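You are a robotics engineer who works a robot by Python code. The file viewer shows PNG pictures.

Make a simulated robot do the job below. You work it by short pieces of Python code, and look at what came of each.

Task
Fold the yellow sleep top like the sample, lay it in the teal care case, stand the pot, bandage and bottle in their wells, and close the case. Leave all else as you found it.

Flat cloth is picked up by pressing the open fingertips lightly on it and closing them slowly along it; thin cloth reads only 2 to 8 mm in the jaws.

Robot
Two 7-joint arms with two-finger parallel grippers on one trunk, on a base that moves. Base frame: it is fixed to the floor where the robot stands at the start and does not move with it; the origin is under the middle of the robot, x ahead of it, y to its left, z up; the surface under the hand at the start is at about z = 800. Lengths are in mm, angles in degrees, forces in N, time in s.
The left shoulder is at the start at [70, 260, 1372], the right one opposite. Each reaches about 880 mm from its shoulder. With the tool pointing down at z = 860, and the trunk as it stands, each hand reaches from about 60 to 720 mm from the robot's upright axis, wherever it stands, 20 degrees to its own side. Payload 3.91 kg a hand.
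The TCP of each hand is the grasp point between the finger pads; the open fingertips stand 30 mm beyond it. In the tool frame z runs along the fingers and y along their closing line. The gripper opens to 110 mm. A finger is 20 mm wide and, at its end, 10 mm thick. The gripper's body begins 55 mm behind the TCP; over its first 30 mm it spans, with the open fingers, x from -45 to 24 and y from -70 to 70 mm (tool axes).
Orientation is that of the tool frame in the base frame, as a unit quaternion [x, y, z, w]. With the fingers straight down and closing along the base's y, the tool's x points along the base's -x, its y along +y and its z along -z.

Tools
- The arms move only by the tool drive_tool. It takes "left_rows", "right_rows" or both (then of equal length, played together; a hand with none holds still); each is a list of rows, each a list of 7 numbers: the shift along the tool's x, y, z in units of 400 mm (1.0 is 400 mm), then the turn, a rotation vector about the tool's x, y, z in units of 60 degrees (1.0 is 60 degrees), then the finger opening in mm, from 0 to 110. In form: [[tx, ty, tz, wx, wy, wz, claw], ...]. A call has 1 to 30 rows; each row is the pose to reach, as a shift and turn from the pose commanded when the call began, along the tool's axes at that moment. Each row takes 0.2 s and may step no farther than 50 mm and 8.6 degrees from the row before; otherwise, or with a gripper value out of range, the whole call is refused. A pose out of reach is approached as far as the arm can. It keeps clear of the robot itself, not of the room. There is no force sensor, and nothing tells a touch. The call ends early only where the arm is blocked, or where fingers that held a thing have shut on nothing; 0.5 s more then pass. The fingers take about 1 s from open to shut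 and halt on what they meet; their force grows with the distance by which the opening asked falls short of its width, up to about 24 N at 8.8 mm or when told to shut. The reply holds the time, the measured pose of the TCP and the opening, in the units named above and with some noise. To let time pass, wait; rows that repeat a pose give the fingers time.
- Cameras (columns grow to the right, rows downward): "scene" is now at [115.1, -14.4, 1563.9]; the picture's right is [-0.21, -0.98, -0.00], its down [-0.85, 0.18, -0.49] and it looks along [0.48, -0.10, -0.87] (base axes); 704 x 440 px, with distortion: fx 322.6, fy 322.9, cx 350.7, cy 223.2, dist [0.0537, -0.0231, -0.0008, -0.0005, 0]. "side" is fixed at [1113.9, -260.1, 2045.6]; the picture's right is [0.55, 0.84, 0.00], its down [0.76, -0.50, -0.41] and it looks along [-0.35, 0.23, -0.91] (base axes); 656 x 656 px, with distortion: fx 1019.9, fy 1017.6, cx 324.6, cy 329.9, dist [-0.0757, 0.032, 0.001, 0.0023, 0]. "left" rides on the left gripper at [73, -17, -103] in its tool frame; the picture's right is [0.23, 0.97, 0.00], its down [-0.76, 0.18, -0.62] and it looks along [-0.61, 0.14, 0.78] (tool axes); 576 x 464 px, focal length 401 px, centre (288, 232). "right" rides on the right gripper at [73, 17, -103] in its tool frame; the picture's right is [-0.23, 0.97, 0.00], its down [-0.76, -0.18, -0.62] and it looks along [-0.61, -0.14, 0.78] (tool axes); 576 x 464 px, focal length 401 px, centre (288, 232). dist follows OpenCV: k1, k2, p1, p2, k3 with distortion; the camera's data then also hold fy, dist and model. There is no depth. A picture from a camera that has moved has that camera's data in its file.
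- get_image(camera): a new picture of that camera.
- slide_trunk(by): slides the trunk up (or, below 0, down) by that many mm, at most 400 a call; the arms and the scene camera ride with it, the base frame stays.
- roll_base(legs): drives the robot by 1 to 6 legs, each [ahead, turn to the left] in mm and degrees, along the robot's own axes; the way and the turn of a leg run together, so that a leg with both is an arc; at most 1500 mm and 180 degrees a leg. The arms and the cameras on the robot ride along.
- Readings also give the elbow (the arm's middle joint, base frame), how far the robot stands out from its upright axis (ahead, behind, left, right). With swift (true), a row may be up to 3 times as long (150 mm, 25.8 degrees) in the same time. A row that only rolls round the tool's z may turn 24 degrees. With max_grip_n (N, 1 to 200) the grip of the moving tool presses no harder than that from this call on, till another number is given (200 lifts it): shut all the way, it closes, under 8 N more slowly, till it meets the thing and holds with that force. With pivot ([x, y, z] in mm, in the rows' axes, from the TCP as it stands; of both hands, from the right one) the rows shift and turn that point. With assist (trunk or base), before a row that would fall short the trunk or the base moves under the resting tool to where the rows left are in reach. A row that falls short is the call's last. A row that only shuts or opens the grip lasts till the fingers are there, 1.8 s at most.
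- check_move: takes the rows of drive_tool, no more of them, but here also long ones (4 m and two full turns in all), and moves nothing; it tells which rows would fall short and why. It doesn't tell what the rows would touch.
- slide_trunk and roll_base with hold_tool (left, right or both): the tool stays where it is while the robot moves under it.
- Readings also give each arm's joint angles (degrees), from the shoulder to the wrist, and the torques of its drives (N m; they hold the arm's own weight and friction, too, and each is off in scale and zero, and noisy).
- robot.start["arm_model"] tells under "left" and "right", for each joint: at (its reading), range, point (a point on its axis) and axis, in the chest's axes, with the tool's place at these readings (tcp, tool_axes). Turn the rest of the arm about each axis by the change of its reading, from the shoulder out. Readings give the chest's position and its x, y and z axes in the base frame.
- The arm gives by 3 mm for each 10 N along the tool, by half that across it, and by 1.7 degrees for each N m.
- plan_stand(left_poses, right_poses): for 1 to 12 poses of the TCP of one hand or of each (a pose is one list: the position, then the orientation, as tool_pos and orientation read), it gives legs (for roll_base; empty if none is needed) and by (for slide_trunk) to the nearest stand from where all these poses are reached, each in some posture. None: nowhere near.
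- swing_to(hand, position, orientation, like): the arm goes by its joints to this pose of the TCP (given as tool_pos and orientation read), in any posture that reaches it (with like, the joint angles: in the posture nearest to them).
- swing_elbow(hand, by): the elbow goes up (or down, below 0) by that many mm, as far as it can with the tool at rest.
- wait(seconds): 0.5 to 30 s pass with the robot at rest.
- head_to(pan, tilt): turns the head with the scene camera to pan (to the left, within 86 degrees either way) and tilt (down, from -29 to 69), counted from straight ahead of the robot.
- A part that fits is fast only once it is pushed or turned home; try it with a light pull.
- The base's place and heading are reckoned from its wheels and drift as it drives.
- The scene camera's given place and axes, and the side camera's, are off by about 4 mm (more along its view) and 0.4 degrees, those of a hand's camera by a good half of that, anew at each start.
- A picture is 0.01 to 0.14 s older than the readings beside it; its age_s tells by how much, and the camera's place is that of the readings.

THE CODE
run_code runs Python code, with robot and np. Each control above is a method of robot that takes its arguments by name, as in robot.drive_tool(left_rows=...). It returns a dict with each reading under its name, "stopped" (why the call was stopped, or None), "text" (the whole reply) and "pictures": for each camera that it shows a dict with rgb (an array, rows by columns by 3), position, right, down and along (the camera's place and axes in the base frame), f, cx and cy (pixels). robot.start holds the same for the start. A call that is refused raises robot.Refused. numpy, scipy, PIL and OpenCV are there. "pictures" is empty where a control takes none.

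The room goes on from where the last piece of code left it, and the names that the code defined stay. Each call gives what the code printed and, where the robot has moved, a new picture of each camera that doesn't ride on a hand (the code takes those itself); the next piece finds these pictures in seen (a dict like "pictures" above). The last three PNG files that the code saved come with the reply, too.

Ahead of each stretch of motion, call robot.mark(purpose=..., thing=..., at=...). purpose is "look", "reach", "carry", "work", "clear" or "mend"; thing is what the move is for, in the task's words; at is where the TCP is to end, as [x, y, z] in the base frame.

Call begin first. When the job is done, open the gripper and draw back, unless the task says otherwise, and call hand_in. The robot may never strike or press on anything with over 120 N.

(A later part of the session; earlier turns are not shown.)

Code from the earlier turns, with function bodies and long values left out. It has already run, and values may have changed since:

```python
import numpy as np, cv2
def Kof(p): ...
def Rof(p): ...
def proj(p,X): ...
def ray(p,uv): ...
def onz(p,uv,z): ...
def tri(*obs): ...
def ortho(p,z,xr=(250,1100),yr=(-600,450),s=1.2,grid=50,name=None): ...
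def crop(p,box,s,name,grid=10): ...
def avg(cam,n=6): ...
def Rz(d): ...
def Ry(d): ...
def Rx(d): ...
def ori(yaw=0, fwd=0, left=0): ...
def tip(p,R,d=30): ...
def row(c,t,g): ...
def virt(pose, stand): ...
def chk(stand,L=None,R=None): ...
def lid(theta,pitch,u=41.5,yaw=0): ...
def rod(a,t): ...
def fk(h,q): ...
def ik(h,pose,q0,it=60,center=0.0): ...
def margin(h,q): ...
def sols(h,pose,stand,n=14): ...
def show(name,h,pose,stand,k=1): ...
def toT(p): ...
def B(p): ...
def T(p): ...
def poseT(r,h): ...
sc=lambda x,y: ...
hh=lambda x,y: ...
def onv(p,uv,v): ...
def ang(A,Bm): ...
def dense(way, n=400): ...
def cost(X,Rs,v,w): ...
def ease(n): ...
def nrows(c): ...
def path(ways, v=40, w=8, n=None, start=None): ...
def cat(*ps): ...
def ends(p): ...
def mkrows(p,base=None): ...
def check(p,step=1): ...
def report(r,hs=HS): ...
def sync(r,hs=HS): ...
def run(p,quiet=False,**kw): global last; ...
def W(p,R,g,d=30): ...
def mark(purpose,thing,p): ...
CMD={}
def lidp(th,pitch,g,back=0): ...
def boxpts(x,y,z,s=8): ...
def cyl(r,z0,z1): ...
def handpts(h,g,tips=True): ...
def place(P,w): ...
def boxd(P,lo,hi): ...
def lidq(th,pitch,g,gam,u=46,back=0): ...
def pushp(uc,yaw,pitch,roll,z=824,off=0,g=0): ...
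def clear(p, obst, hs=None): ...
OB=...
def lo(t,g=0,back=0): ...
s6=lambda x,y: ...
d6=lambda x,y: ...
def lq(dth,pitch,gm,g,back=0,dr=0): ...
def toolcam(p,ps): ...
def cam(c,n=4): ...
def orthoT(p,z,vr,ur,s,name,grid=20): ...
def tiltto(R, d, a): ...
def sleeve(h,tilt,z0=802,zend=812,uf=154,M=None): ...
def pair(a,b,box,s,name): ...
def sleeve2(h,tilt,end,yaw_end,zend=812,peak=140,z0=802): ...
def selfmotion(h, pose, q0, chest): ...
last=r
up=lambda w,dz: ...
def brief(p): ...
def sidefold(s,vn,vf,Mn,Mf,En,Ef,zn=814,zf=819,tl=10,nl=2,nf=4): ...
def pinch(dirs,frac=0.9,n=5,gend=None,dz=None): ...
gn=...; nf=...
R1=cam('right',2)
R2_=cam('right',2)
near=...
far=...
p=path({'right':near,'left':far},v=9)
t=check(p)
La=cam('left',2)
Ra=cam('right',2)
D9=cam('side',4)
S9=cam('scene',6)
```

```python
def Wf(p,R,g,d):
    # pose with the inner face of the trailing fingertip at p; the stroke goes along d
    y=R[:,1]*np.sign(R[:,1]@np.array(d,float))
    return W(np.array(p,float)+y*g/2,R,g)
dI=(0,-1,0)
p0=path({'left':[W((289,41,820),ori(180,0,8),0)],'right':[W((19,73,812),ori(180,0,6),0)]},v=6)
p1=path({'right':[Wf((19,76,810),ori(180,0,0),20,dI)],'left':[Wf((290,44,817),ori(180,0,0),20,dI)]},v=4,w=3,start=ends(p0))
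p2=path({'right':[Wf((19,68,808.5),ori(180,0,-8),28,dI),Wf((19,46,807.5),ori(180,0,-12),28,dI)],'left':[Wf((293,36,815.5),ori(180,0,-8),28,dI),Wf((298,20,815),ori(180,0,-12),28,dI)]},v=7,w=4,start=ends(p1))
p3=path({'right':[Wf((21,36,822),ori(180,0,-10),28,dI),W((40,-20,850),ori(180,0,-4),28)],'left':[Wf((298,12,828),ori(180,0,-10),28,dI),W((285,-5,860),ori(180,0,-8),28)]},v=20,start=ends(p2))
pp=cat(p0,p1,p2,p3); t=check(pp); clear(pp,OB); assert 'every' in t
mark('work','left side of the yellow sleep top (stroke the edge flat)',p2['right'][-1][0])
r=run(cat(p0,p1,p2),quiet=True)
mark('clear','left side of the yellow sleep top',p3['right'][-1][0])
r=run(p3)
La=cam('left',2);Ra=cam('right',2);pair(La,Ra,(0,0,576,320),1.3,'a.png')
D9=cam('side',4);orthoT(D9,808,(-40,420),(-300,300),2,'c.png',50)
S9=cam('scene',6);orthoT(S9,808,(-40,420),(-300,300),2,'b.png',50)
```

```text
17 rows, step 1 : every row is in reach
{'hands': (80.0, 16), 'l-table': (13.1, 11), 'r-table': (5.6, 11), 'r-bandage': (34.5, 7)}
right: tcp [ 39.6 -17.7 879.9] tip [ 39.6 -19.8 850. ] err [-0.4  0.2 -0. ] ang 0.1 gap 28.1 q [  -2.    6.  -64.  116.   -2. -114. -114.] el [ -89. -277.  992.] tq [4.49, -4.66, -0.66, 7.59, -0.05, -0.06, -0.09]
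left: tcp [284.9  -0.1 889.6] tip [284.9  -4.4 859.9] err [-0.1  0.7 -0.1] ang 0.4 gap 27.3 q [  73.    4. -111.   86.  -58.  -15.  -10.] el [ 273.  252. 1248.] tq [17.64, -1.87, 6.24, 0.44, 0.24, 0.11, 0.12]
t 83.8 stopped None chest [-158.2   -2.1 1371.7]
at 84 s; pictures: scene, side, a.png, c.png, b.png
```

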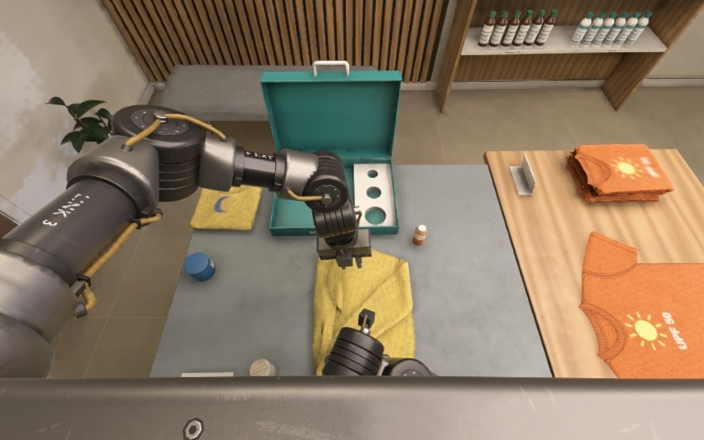

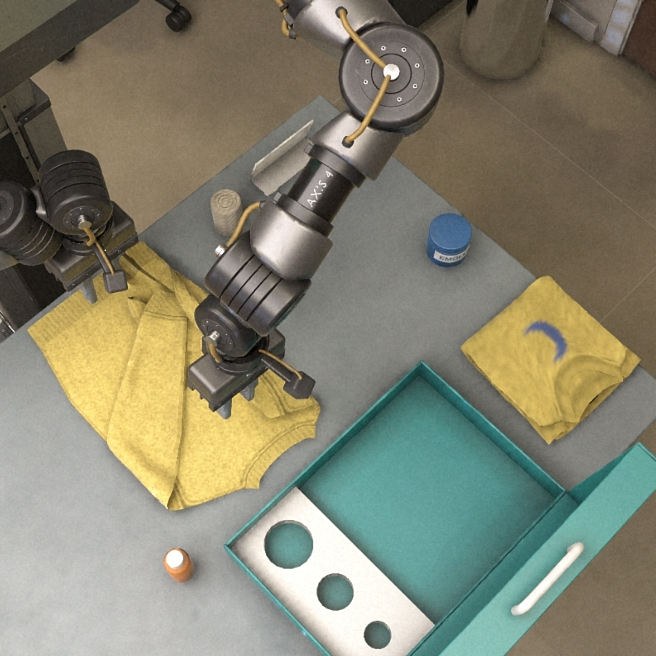

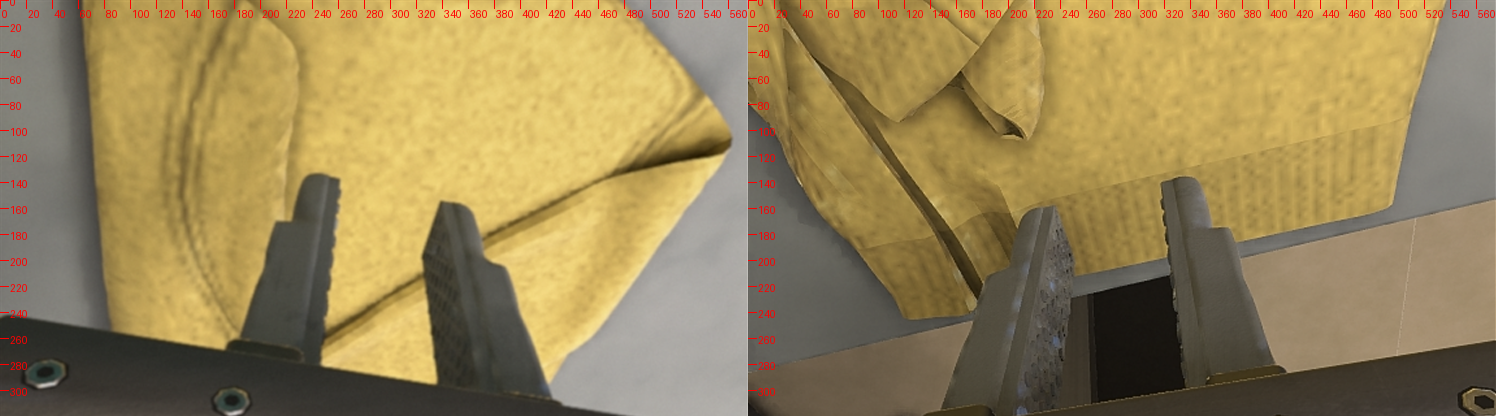

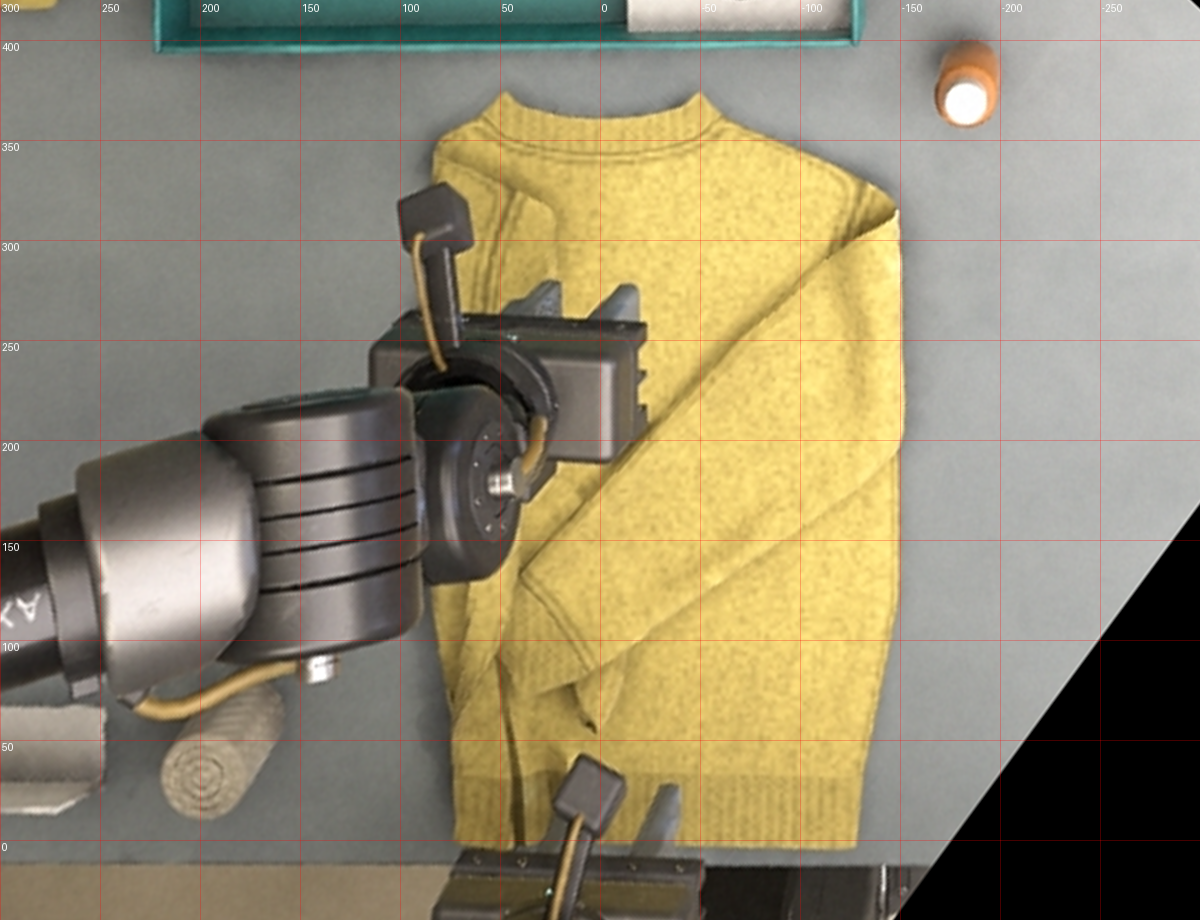

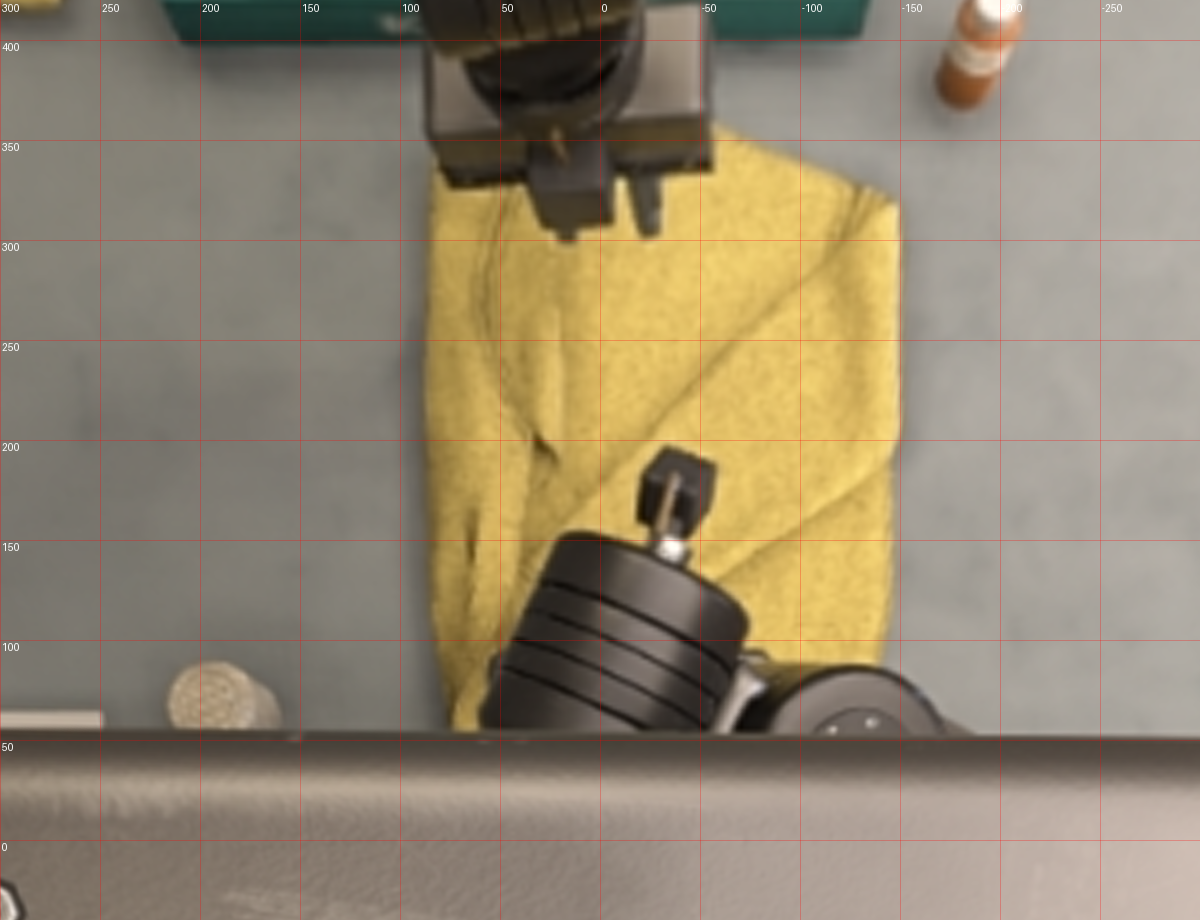

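```python
Ra=cam('right',5);crop(Ra,(0,0,300,280),4,'a.png',20)
D9=cam('side',10);orthoT(D9,808,(-20,200),(-30,130),5,'b.png',20)
orthoT(Ra,808,(-20,140),(-30,130),5,'c.png',20)
```

```text
at 84 s; pictures: a.png, b.png, c.png
```

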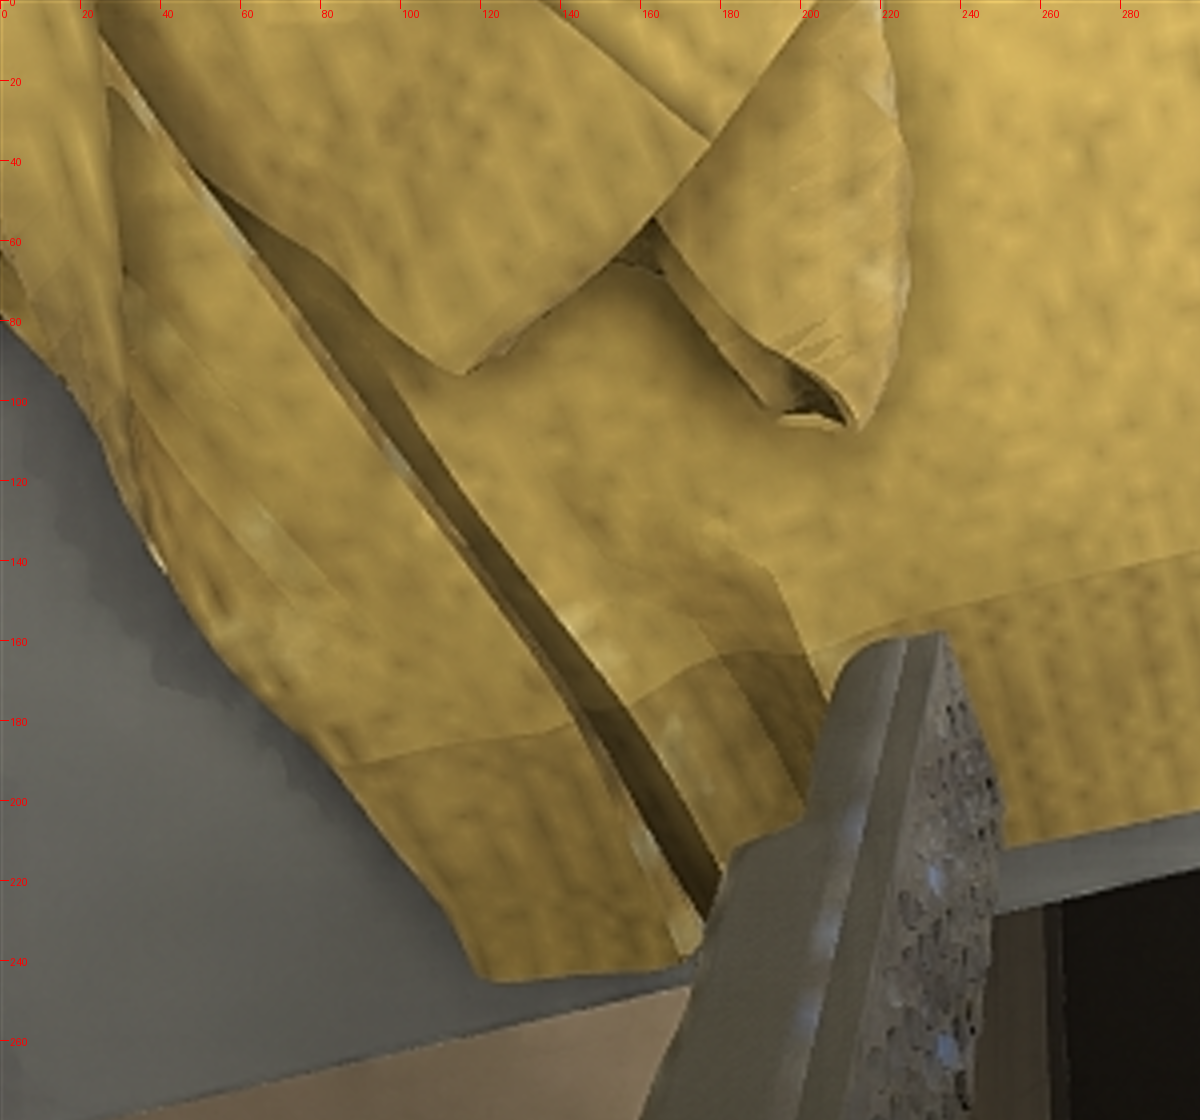

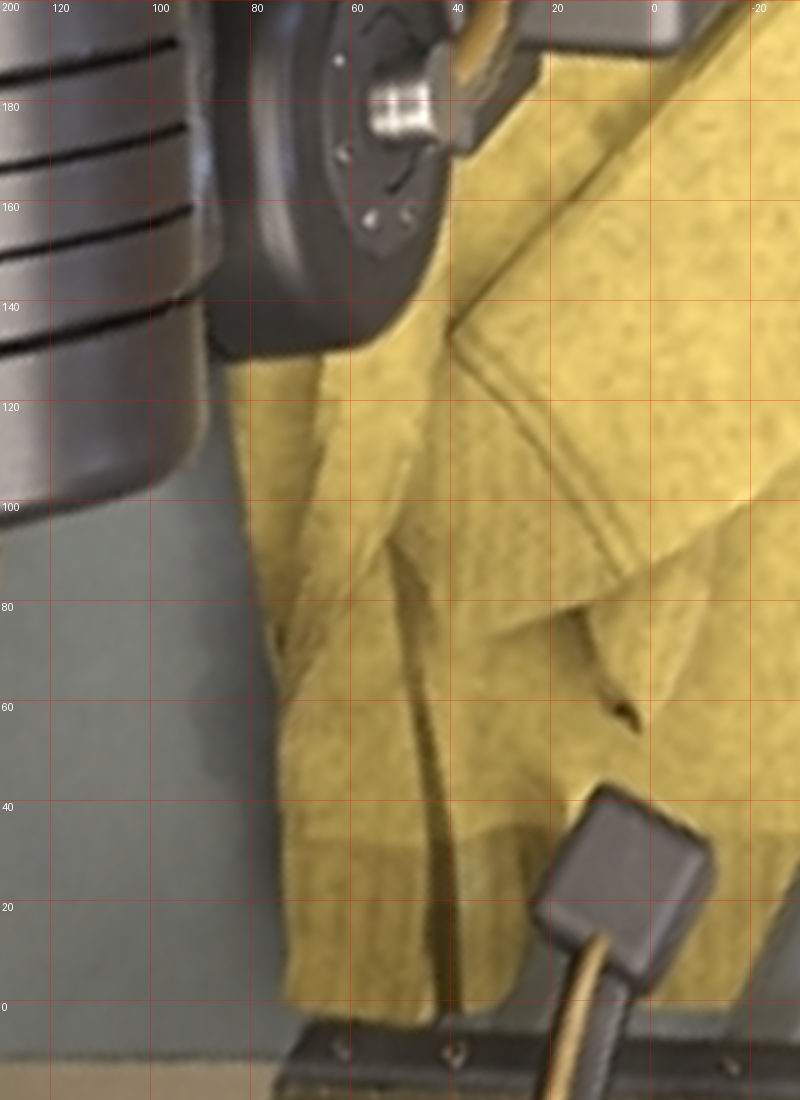

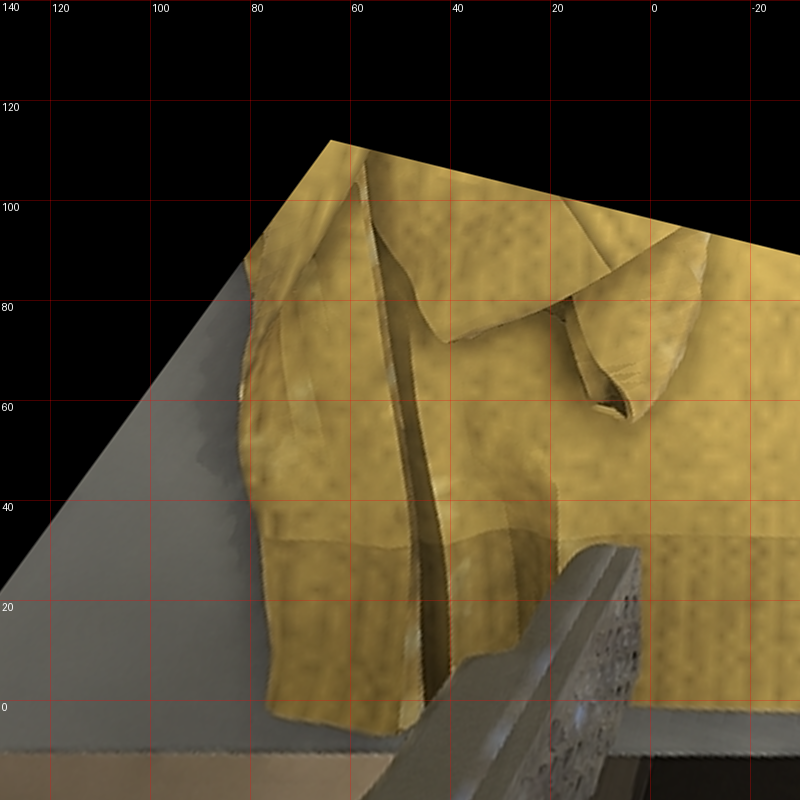

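```python
Rm=ori(180,2,-11)
w1=Wf((17,90,826),Rm,58,dI)
p=path({'right':[w1]},v=25)
p2=path({'right':[Wf((17,90,802.5),Rm,58,dI),Wf((17,78,803),Rm,58,dI),Wf((17,55,826),Rm,58,dI)]},v=8,start=ends(p))
print(brief(cat(p,p2))); clear(cat(p,p2),OB)
if 'every' in brief(cat(p,p2)):
    mark('mend','left hem corner of the yellow sleep top',w1[0])
    r=run(p)
    Rb=cam('right',4);crop(Rb,(60,0,420,280),3.4,'a.png',20)
```

```text
15r every row is in reach
{'hands': (84.0, 0), 'r-table': (0.6, 8), 'r-bandage': (25.0, 7)}
right: tcp [ 15.5  66.8 860.9] tip [ 16.6  61.  831.5] err [-0.5 -0.5 -0.1] ang 0.3 gap 58.2 q [   4.   -6.  -77.   98.   -5. -115. -100.] el [ -56. -197. 1000.] tq [4.8, -10.02, -0.14, 6.96, 0.03, -0.07, -0.12]
t 85.4 stopped None chest [-158.3   -2.8 1371.7]
at 85 s; pictures: scene, side, a.png
```

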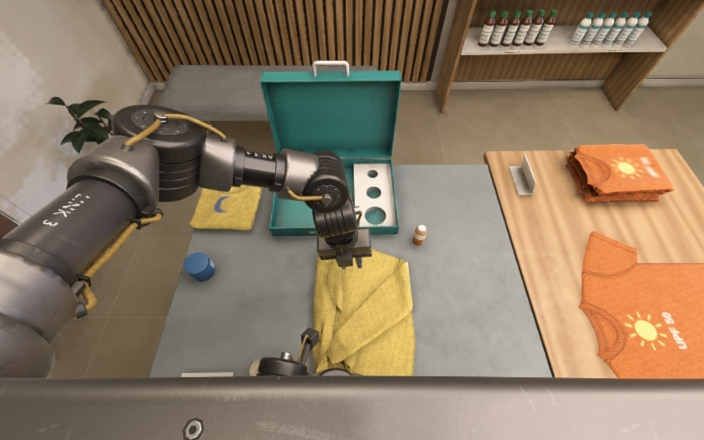

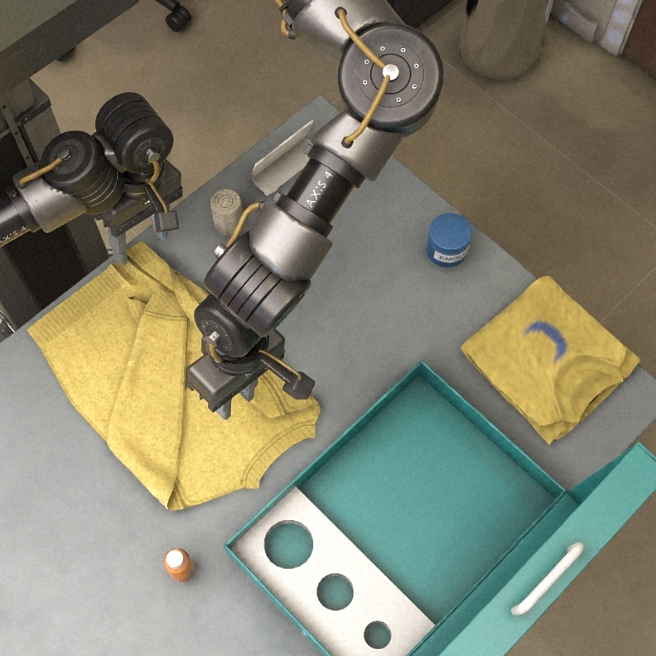

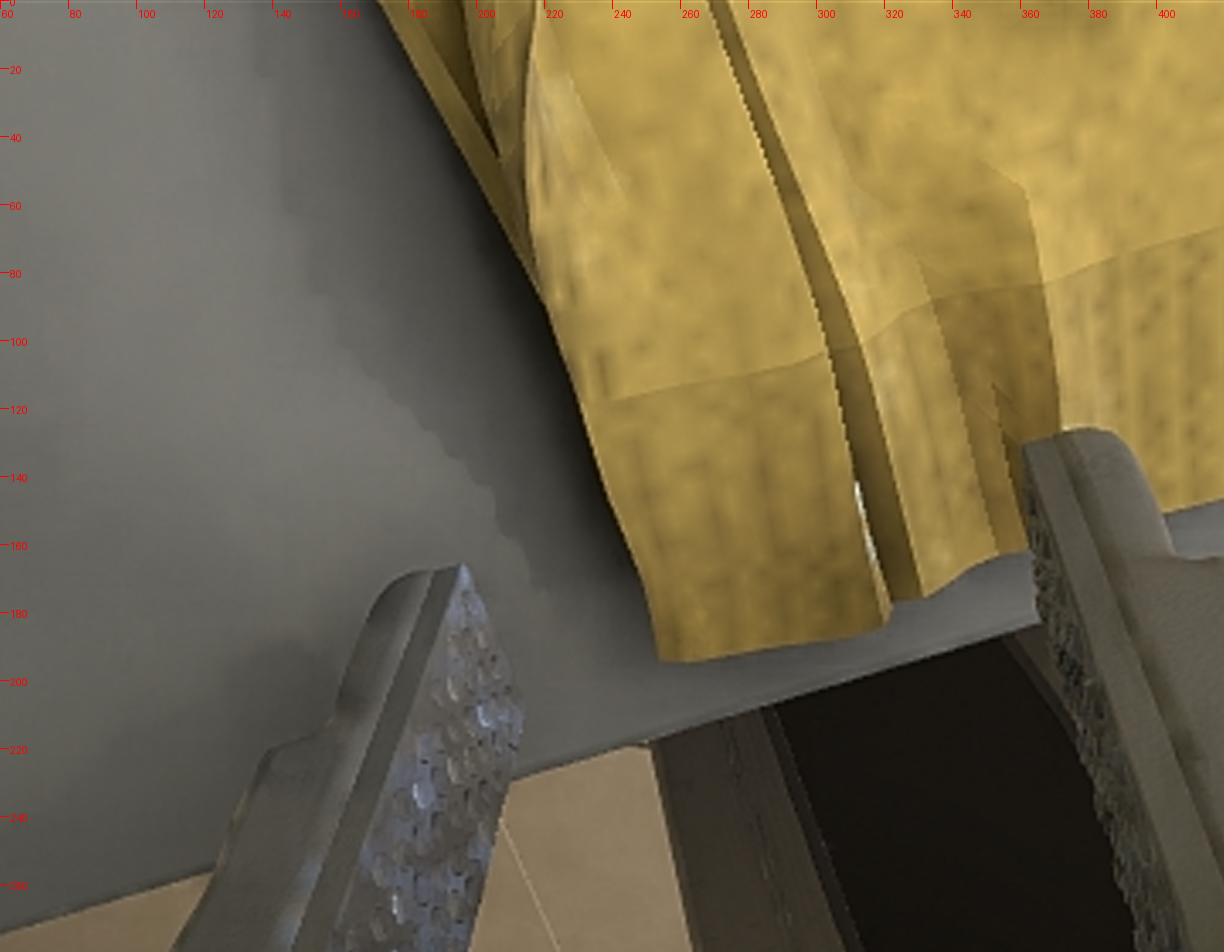

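```python
a=lambda x,y:(x/4,y/4); b=lambda x,y:(60+x/3.4,y/3.4)
for k,pa,pb in (('corner',(481,978),(659,660)),('rib outer',(345,767),(590,404)),('rib U',(572,718),(827,352)),('U end',(680,960),(889,622)),('ripple rib L',(622,703),(865,343)),('ripple rib top',(718,655),(932,300)),('ripple rib R',(803,655),(1045,285)),('ripple pt',(772,570),(1024,188))):
    print(k,tri((Ra,a(*pa)),(Rb,b(*pb))))
print('crease line',[onz(Rb,b(*q),806) for q in ((375,0),(460,150),(545,300))])
print('lip edge',[onz(Rb,b(*q),812) for q in ((535,20),(525,200),(590,404))])
```

```text
corner (array([  1.4,  73.9, 812.5]), array([0.2, 0.2]))
rib outer (array([ 35.7,  72.2, 815.1]), array([0.2, 0.2]))
rib U (array([ 33.7,  45.4, 813.7]), array([0.2, 0.2]))
U end (array([  1.1,  45.6, 818.8]), array([0., 0.]))
ripple rib L (array([ 32.4,  40.5, 810.6]), array([0.3, 0.3]))
ripple rib top (array([ 32.1,  30.1, 802.7]), array([0., 0.]))
ripple rib R (array([ 32.4,  18.5, 809.4]), array([0.2, 0.2]))
ripple pt (array([ 42.5,  18.7, 806.9]), array([0.1, 0.1]))
crease line [array([ 76.8,  80.3, 806. ]), array([ 62.1,  77.2, 806. ]), array([ 45.4,  73.7, 806. ])]
lip edge [array([ 71.9,  66. , 812. ]), array([ 56.9,  72.2, 812. ]), array([ 34.9,  72.3, 812. ])]
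at 85 s; pictures: none, as the robot has not moved
```

```python
p=path({'right':[Wf((17,86,813),Rm,58,dI),Wf((17,79,809.5),Rm,58,dI),Wf((17,72,810.5),Rm,58,dI),Wf((17,63,816),Rm,58,dI),Wf((17,50,819),Rm,58,dI),Wf((17,32,816),Rm,58,dI)]},v=6)
t=check(p); assert 'every' in t
mark('mend','left hem corner of the yellow sleep top (turn the edge over)',p['right'][-1][0])
r=run(p)
Rc=cam('right',4);crop(Rc,(0,0,420,280),3,'a.png',20)
D9=cam('side',6);orthoT(D9,808,(-20,200),(-30,130),4,'b.png',20)
```

```text
14 rows, step 1 : every row is in reach
right: tcp [ 15.5   9.4 851.1] tip [ 16.7   3.6 821.7] err [-0.4  0.1  0.1] ang 0.2 gap 58.2 q [   3.    3.  -75.  106.   -4. -114. -102.] el [ -65. -253.  993.] tq [3.79, -6.64, 0.22, 7.25, 0.06, -0.14, -0.13]
t 88.6 stopped None chest [-158.3   -2.5 1371.4]
at 89 s; pictures: scene, side, a.png, b.png
```

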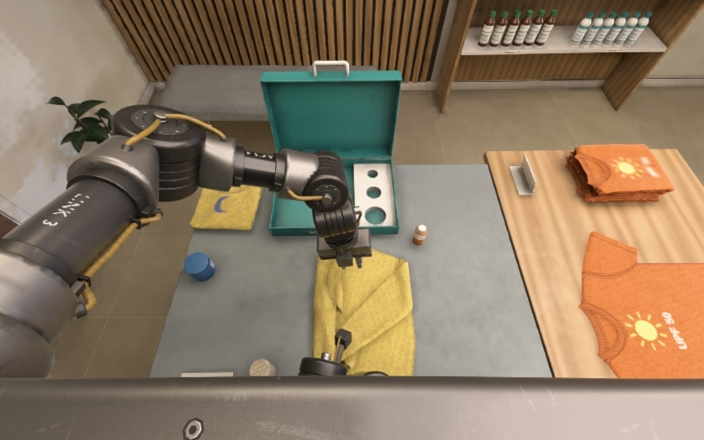

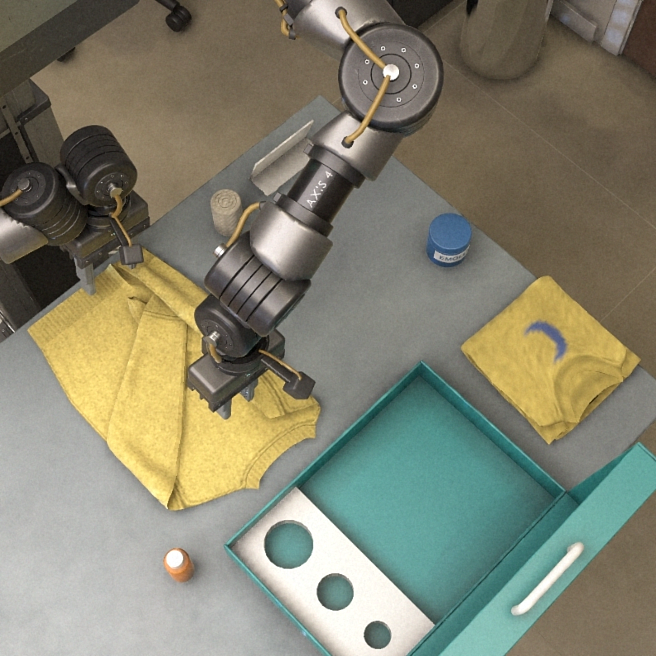

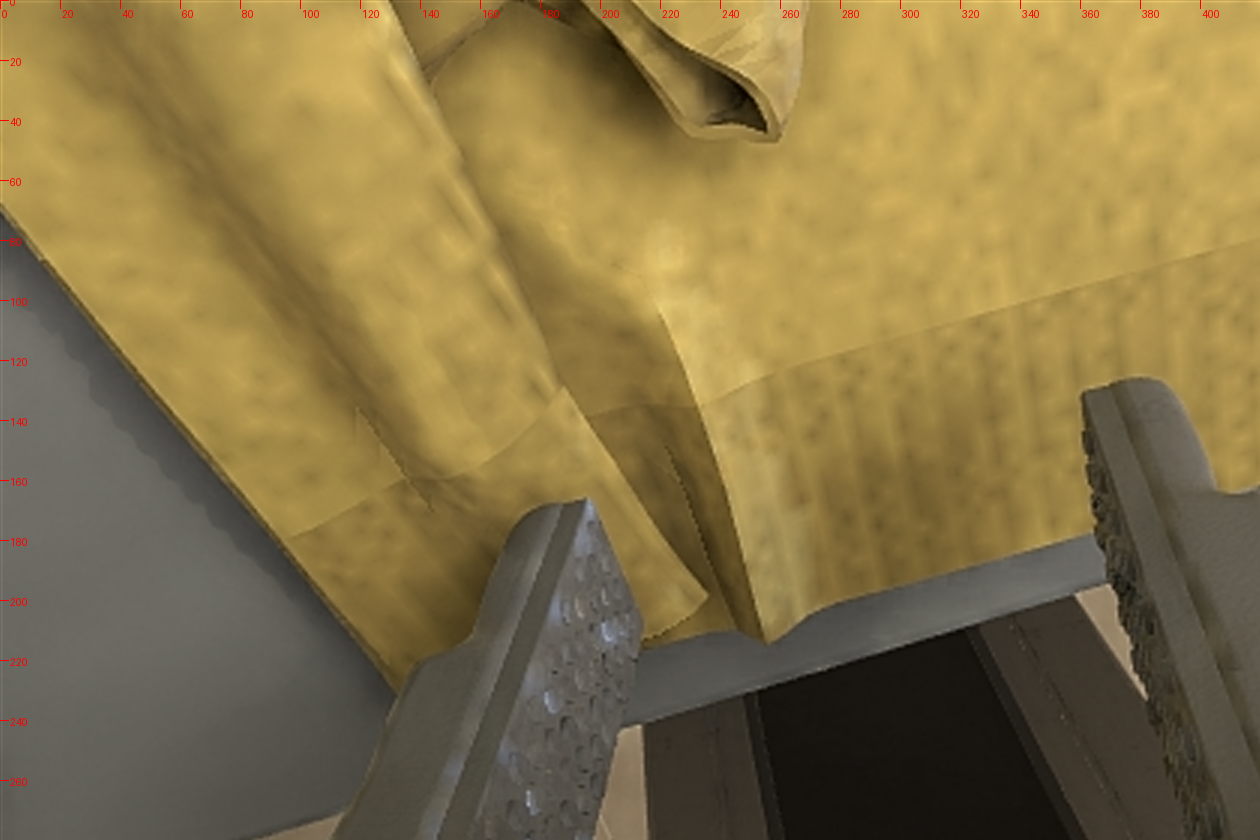

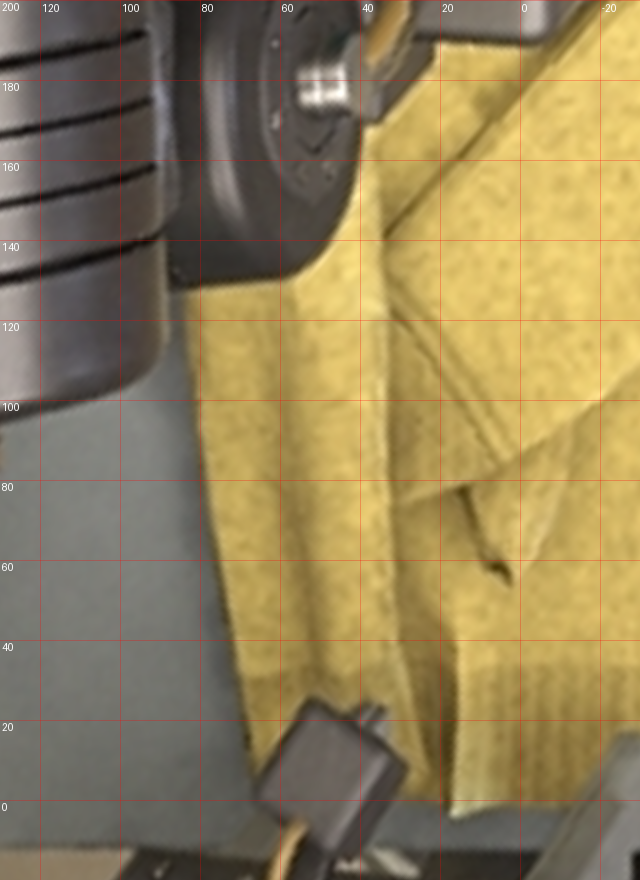

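```python
Rm2=ori(180,2,-8)
p=path({'right':[Wf((16,42,820),Rm,58,dI),Wf((15,51,815),Rm2,58,dI),Wf((15,52,805.2),Rm2,58,dI)]},v=7)
p2=path({'right':[Wf((15,69,805.2),Rm2,58,dI)]},v=4.5,start=ends(p))
p3=path({'right':[Wf((15,70,816),Rm2,58,dI),Wf((20,62,832),ori(180,2,-4),50,dI)]},v=12,start=ends(p2))
t=check(cat(p,p2,p3)); assert 'every' in t
mark('mend','left hem corner of the yellow sleep top (smooth the ripples out)',p2['right'][-1][0])
r=run(cat(p,p2))
Rc=cam('right',3);crop(Rc,(0,0,420,280),3,'a.png',20)
D9=cam('side',6);orthoT(D9,808,(-20,200),(-150,130),4,'b.png',20)
```

```text
15 rows, step 1 : every row is in reach
right: tcp [ 13.7  44.1 840.1] tip [ 14.9  40.  810.4] err [-0.2 -0.3  1.2] ang 0.2 gap 58.0 q [   3.   -0.  -76.  101.   -4. -109. -101.] el [ -64. -231.  994.] tq [4.03, -7.81, -0.34, 6.05, 0.01, 0.2, -0.1]
t 91.3 stopped None chest [-158.4   -2.6 1371.4]
at 91 s; pictures: scene, side, a.png, b.png
```

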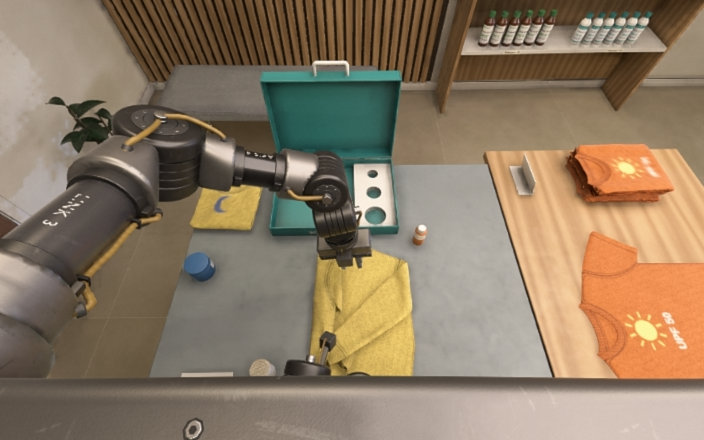

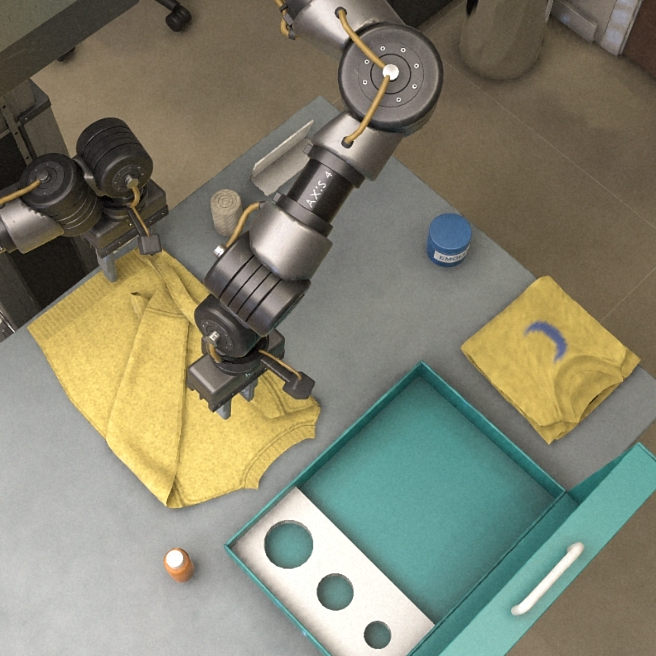

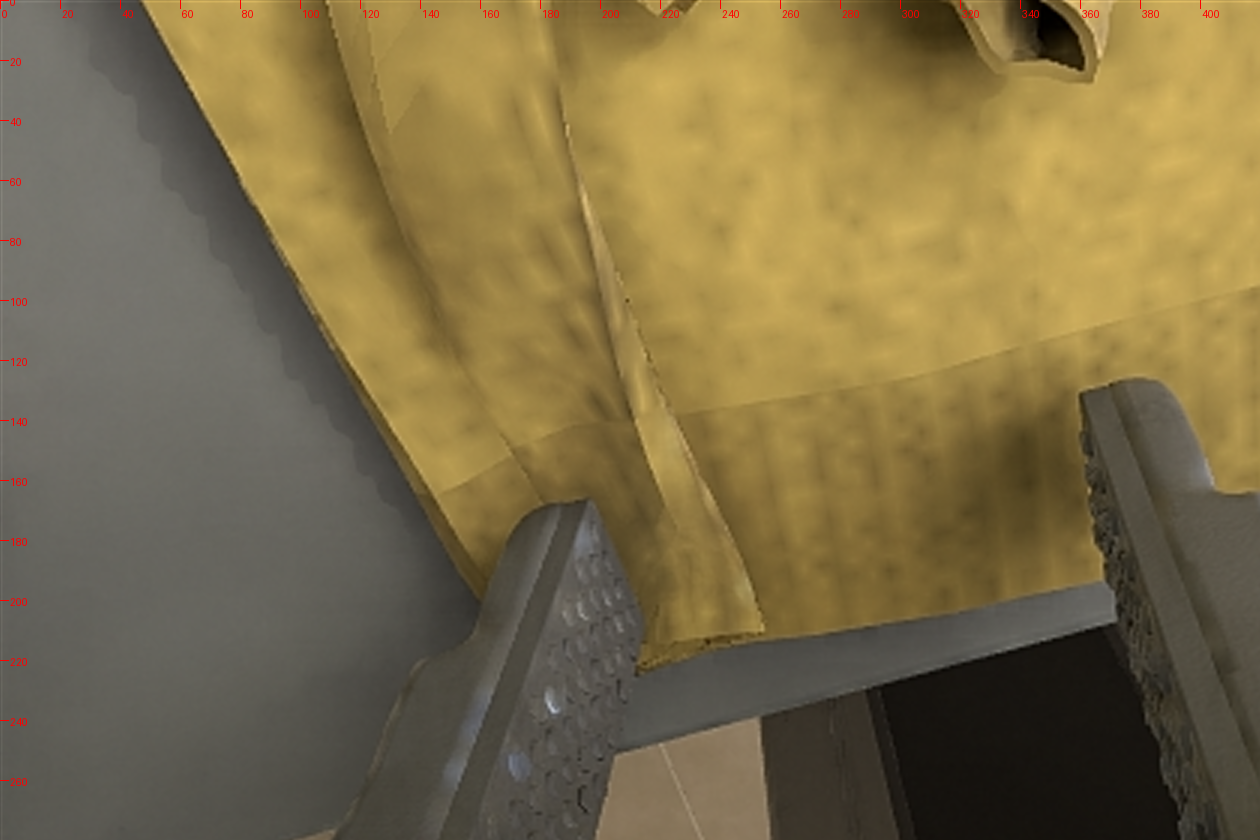

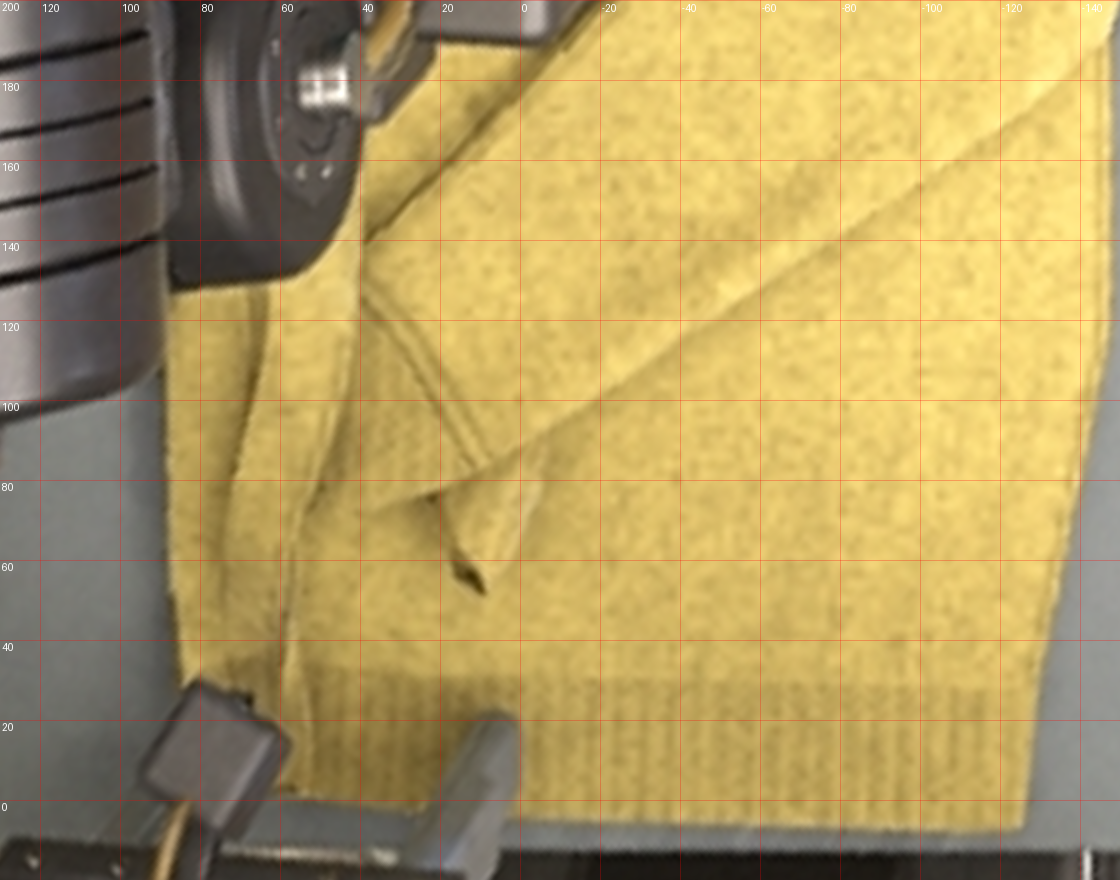

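```python
ch=T(last['chest position'])
def toC(w): return (Rz(0.4)@(w[0]-ch),Rz(0.4)@w[1])
def fromC(p,R): return (Rz(-0.4)@p+ch,Rz(-0.4)@R)
def jpath(h,qa,qb,g=30):
    out=[]
    for f in np.linspace(0,1,9):
        p,R,P,A=fk(h,np.array(qa)*(1-f)+np.array(qb)*f); w=fromC(p,R); H_=place(handpts(h,g),w)
        print('  ',(w[0]+w[1][:,2]*30).round(),w[1][:,2].round(1),'low',H_[:,2].min().round(),'el',(P[3]+ch).round())
wr1=W((70,-120,875),ori(180,0,0),26); wr2=W((285,-138,865),ori(180,0,3),26)
qa=ik('right',toC(wr1),last['right_joint angles'])[0]; qb=ik('right',toC(wr2),[75,17,-116,96,-60,-17,-13])[0]; print(qa.round(),qb.round()); jpath('right',qa,qb)
wl1=W((170,60,875),ori(180,0,0),26); wl2=W((24,-95,865),ori(180,5,-3),24)
qc=ik('left',toC(wl1),last['left_joint angles'])[0]; qd=ik('left',toC(wl2),[4,-7,-77,92,-5,-99,-97])[0]; print(qc.round(),qd.round()); jpath('left',qc,qd)
p=path({'right':[Wf((15,70,818),Rm2,58,dI),W((22,15,855),ori(180,2,-2),45),wr1],'left':[wl1]},v=30)
p['left']=[CMD['left']]*2+p['left']; p['right']=p['right']+[p['right'][-1]]*2
check(p); clear(p,OB)
```

```text
[  -9.   15.  -47.  130.    8. -113. -139.] [  76.   19. -115.   98.  -59.  -16.  -13.]
   [  70. -120.  875.] [-0.  0. -1.] low 875.0 el [-128. -338. 1001.]
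   [143. -63. 887.] [ 0.3  0.1 -1. ] low 882.0 el [ -62. -338. 1000.]
   [191.  -4. 905.] [ 0.4  0.2 -0.9] low 895.0 el [   2. -339. 1011.]
   [212.  46. 916.] [ 0.5  0.4 -0.8] low 902.0 el [  64. -340. 1032.]
   [216.  73. 911.] [ 0.4  0.5 -0.8] low 896.0 el [ 120. -342. 1064.]
   [217.  70. 892.] [ 0.3  0.5 -0.8] low 877.0 el [ 170. -345. 1106.]
   [227.  30. 867.] [ 0.2  0.5 -0.9] low 855.0 el [ 211. -348. 1155.]
   [250. -43. 853.] [ 0.1  0.3 -1. ] low 846.0 el [ 243. -352. 1210.]
   [ 285. -138.  865.] [ 0.   0.1 -1. ] low 864.0 el [ 265. -357. 1271.]
[  72.    5. -114.  112.  -72.  -26.   17.] [   3.   -3.  -75.  109.   -6. -108.  -99.]
   [170.  60. 875.] [ 0.  0. -1.] low 875.0 el [ 268.  263. 1242.]
   [133. -25. 866.] [ 0.  -0.2 -1. ] low 860.0 el [ 246.  256. 1192.]
   [107. -95. 875.] [ 0.1 -0.4 -0.9] low 863.0 el [ 217.  248. 1146.]
   [  95. -146.  891.] [ 0.1 -0.5 -0.8] low 876.0 el [ 182.  241. 1105.]
   [  94. -173.  904.] [ 0.2 -0.6 -0.8] low 888.0 el [ 141.  234. 1070.]
   [  95. -177.  908.] [ 0.3 -0.5 -0.8] low 893.0 el [  95.  228. 1040.]
   [  89. -162.  899.] [ 0.3 -0.4 -0.9] low 887.0 el [  46.  221. 1018.]
   [  67. -132.  882.] [ 0.3 -0.2 -0.9] low 874.0 el [  -6.  215. 1003.]
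   [ 24. -95. 865.] [ 0.1 -0.1 -1. ] low 863.0 el [-60. 209. 996.]
11 rows, step 1 : every row is in reach
{'hands': (51.0, 10), 'r-table': (18.4, 0), 'r-bandage': (53.9, 0), 'l-table': (56.8, 1)}
at 91 s; pictures: scene, side
```

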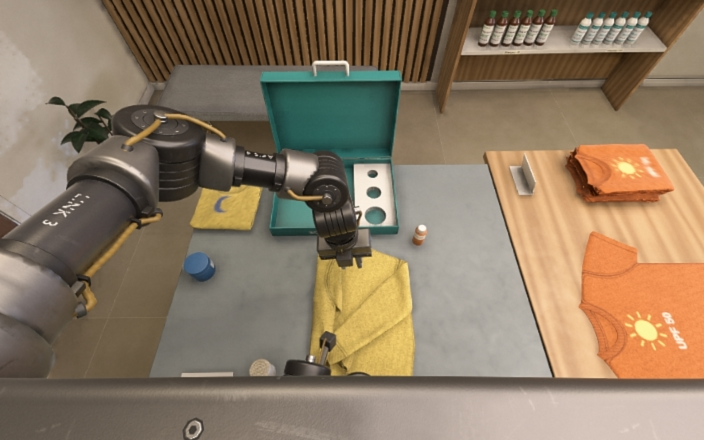

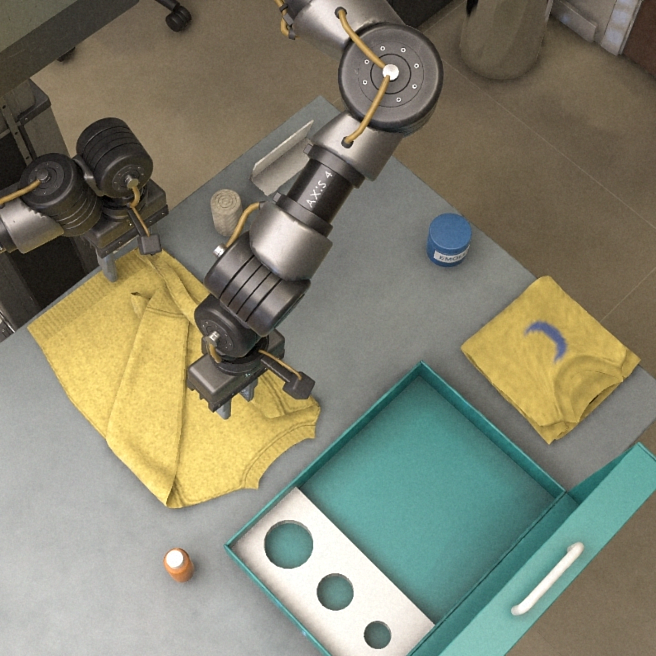

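```python
for w in (W((130,-160,860),ori(180,15,15),26),W((150,-170,860),ori(180,20,10),26),W((150,-170,860),ori(180,25,20),26)):
    print(w[0]); selfmotion('right',w,qa,ch)
```

```text
[ 122.2 -167.5  888. ]
   [ -27.  -22.   10.  130.  -27.  -88. -171.] [-222. -126. 1043.]
   [ -27.  -22.   10.  130.  -27.  -88. -171.] [-222. -126. 1043.]
[ 139.7 -174.9  887.8]
   [ -26.  -20.   12.  130.  -33.  -83. -167.] [-217. -137. 1037.]
   [ -26.  -19.   10.  130.  -29.  -83. -168.] [-221. -146. 1035.]
   [ -27.  -17.    7.  130.  -25.  -83. -169.] [-224. -155. 1033.]
   [ -27.  -15.    5.  130.  -21.  -83. -170.] [-227. -165. 1031.]
   [ -27.  -13.    2.  130.  -17.  -83. -171.] [-229. -177. 1029.]
   [ -27.  -13.    2.  130.  -17.  -83. -171.] [-229. -177. 1029.]
[ 137.3 -179.3  885.5]
   [ -21.   -2.   13.  128.  -81.  -63. -103.] [-195. -259. 1007.]
   [ -22.   13.   -3.  129.  -61.  -62. -101.] [-196. -348. 1018.]
   [-18.  28. -21. 129. -42. -61. -97.] [-166. -429. 1039.]
   [ -9.  40. -40. 129. -25. -61. -94.] [-114. -488. 1067.]
   [  4.  47. -61. 129. -10. -60. -91.] [ -57. -521. 1095.]
   [ 19.  50. -83. 129.   3. -60. -89.] [  -1. -533. 1120.]
   [  34.   49. -106.  129.   15.  -60.  -86.] [  55. -530. 1144.]
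   [  48.   45. -128.  129.   28.  -61.  -84.] [ 113. -511. 1167.]
   [  58.   37. -145.  129.   41.  -61.  -81.] [ 163. -478. 1185.]
at 91 s; pictures: none, as the robot has not moved
```

```python
def trace(h,ws,q):
    for w in ws: q,e,a,P=ik(h,toC(w),q)
    return q
for w in (W((90,-50,858),ori(180,15,25),26),W((110,-100,858),ori(180,20,22),26),W((70,0,855),ori(180,12,25),26)):
    p=path({'right':[Wf((15,70,818),Rm2,58,dI),W((25,20,850),ori(180,5,5),45),w]},v=30)
    q=trace('right',p['right'],last['right_joint angles']); print(w[0],q.round(),brief(p)); clear(p,OB); selfmotion('right',w,q,ch)
```

```text
[ 82.2 -62.2 884.3] [ -37.  -22.   -7.  127.  -16.  -78. -171.] 7r every row is in reach
{'hands': (100.0, 3), 'r-table': (18.8, 0), 'r-bandage': (54.8, 0)}
   [ -37.  -22.   -7.  127.  -16.  -78. -171.] [-275. -118. 1074.]
   [ -37.  -22.   -7.  127.  -16.  -78. -171.] [-275. -118. 1074.]
   [ -37.  -22.   -7.  127.  -16.  -78. -171.] [-275. -118. 1074.]
   [ -37.  -22.   -7.  127.  -16.  -78. -171.] [-275. -118. 1074.]
   [ -37.  -22.   -7.  127.  -16.  -78. -171.] [-275. -118. 1074.]
   [ -37.  -22.   -7.  127.  -16.  -78. -171.] [-275. -118. 1074.]
   [ -37.  -22.   -7.  127.  -16.  -78. -171.] [-275. -118. 1074.]
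   [ -37.  -22.   -7.  127.  -16.  -78. -171.] [-275. -118. 1074.]
   [ -37.  -22.   -7.  127.  -16.  -78. -171.] [-275. -118. 1074.]
   [ -37.  -22.   -7.  127.  -16.  -78. -171.] [-275. -118. 1074.]
[  99.7 -110.6  884.1] [-15.  25. -35. 129. -34. -69. -97.] 9r every row is in reach
{'hands': (102.0, 3), 'r-table': (18.4, 0), 'r-bandage': (54.4, 0)}
   [ -26.  -14.   12.  129.  -81.  -71. -112.] [-221. -175. 1027.]
   [ -26.    1.   -5.  129.  -62.  -70. -107.] [-224. -269. 1017.]
   [ -21.   17.  -23.  129.  -45.  -69. -101.] [-192. -359. 1019.]
   [-11.  29. -42. 129. -29. -68. -95.] [-133. -428. 1033.]
   [  2.  37. -63. 129. -15. -68. -89.] [ -64. -469. 1053.]
   [ 17.  40. -84. 129.  -2. -68. -85.] [   4. -484. 1078.]
   [  33.   39. -106.  129.   10.  -68.  -80.] [  72. -479. 1104.]
   [  47.   34. -128.  129.   23.  -68.  -75.] [ 138. -452. 1134.]
   [  57.   26. -144.  129.   36.  -69.  -70.] [ 190. -409. 1159.]
[ 63.8 -12.4 881.6] [ -27.    1.  -33.  124.  -10.  -77. -139.] 6r every row is in reach
{'hands': (92.0, 5), 'r-table': (19.5, 0), 'r-bandage': (55.7, 0)}
   [  69.   -4. -144.  124.  -20.  -66.    6.] [ 253. -218. 1212.]
   [  55.   11. -124.  124.  -33.  -67.   -9.] [ 210. -310. 1142.]
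   [  38.   20. -101.  124.  -43.  -69.  -25.] [ 132. -363. 1079.]
   [ 20.  22. -78. 123. -51. -71. -41.] [  39. -378. 1033.]
   [  2.  19. -56. 123. -55. -74. -60.] [ -60. -359. 1005.]
   [-13.  11. -40. 123. -50. -76. -86.] [-147. -318. 1000.]
   [ -22.    5.  -33.  124.  -33.  -77. -113.] [-205. -281. 1011.]
   [ -27.    1.  -33.  124.  -10.  -77. -139.] [-237. -254. 1022.]
   [ -30.   -4.  -34.  124.   12.  -77. -165.] [-256. -220. 1033.]
   [ -30.   -5.  -35.  124.   16.  -77. -169.] [-257. -215. 1035.]
at 91 s; pictures: scene, side
```

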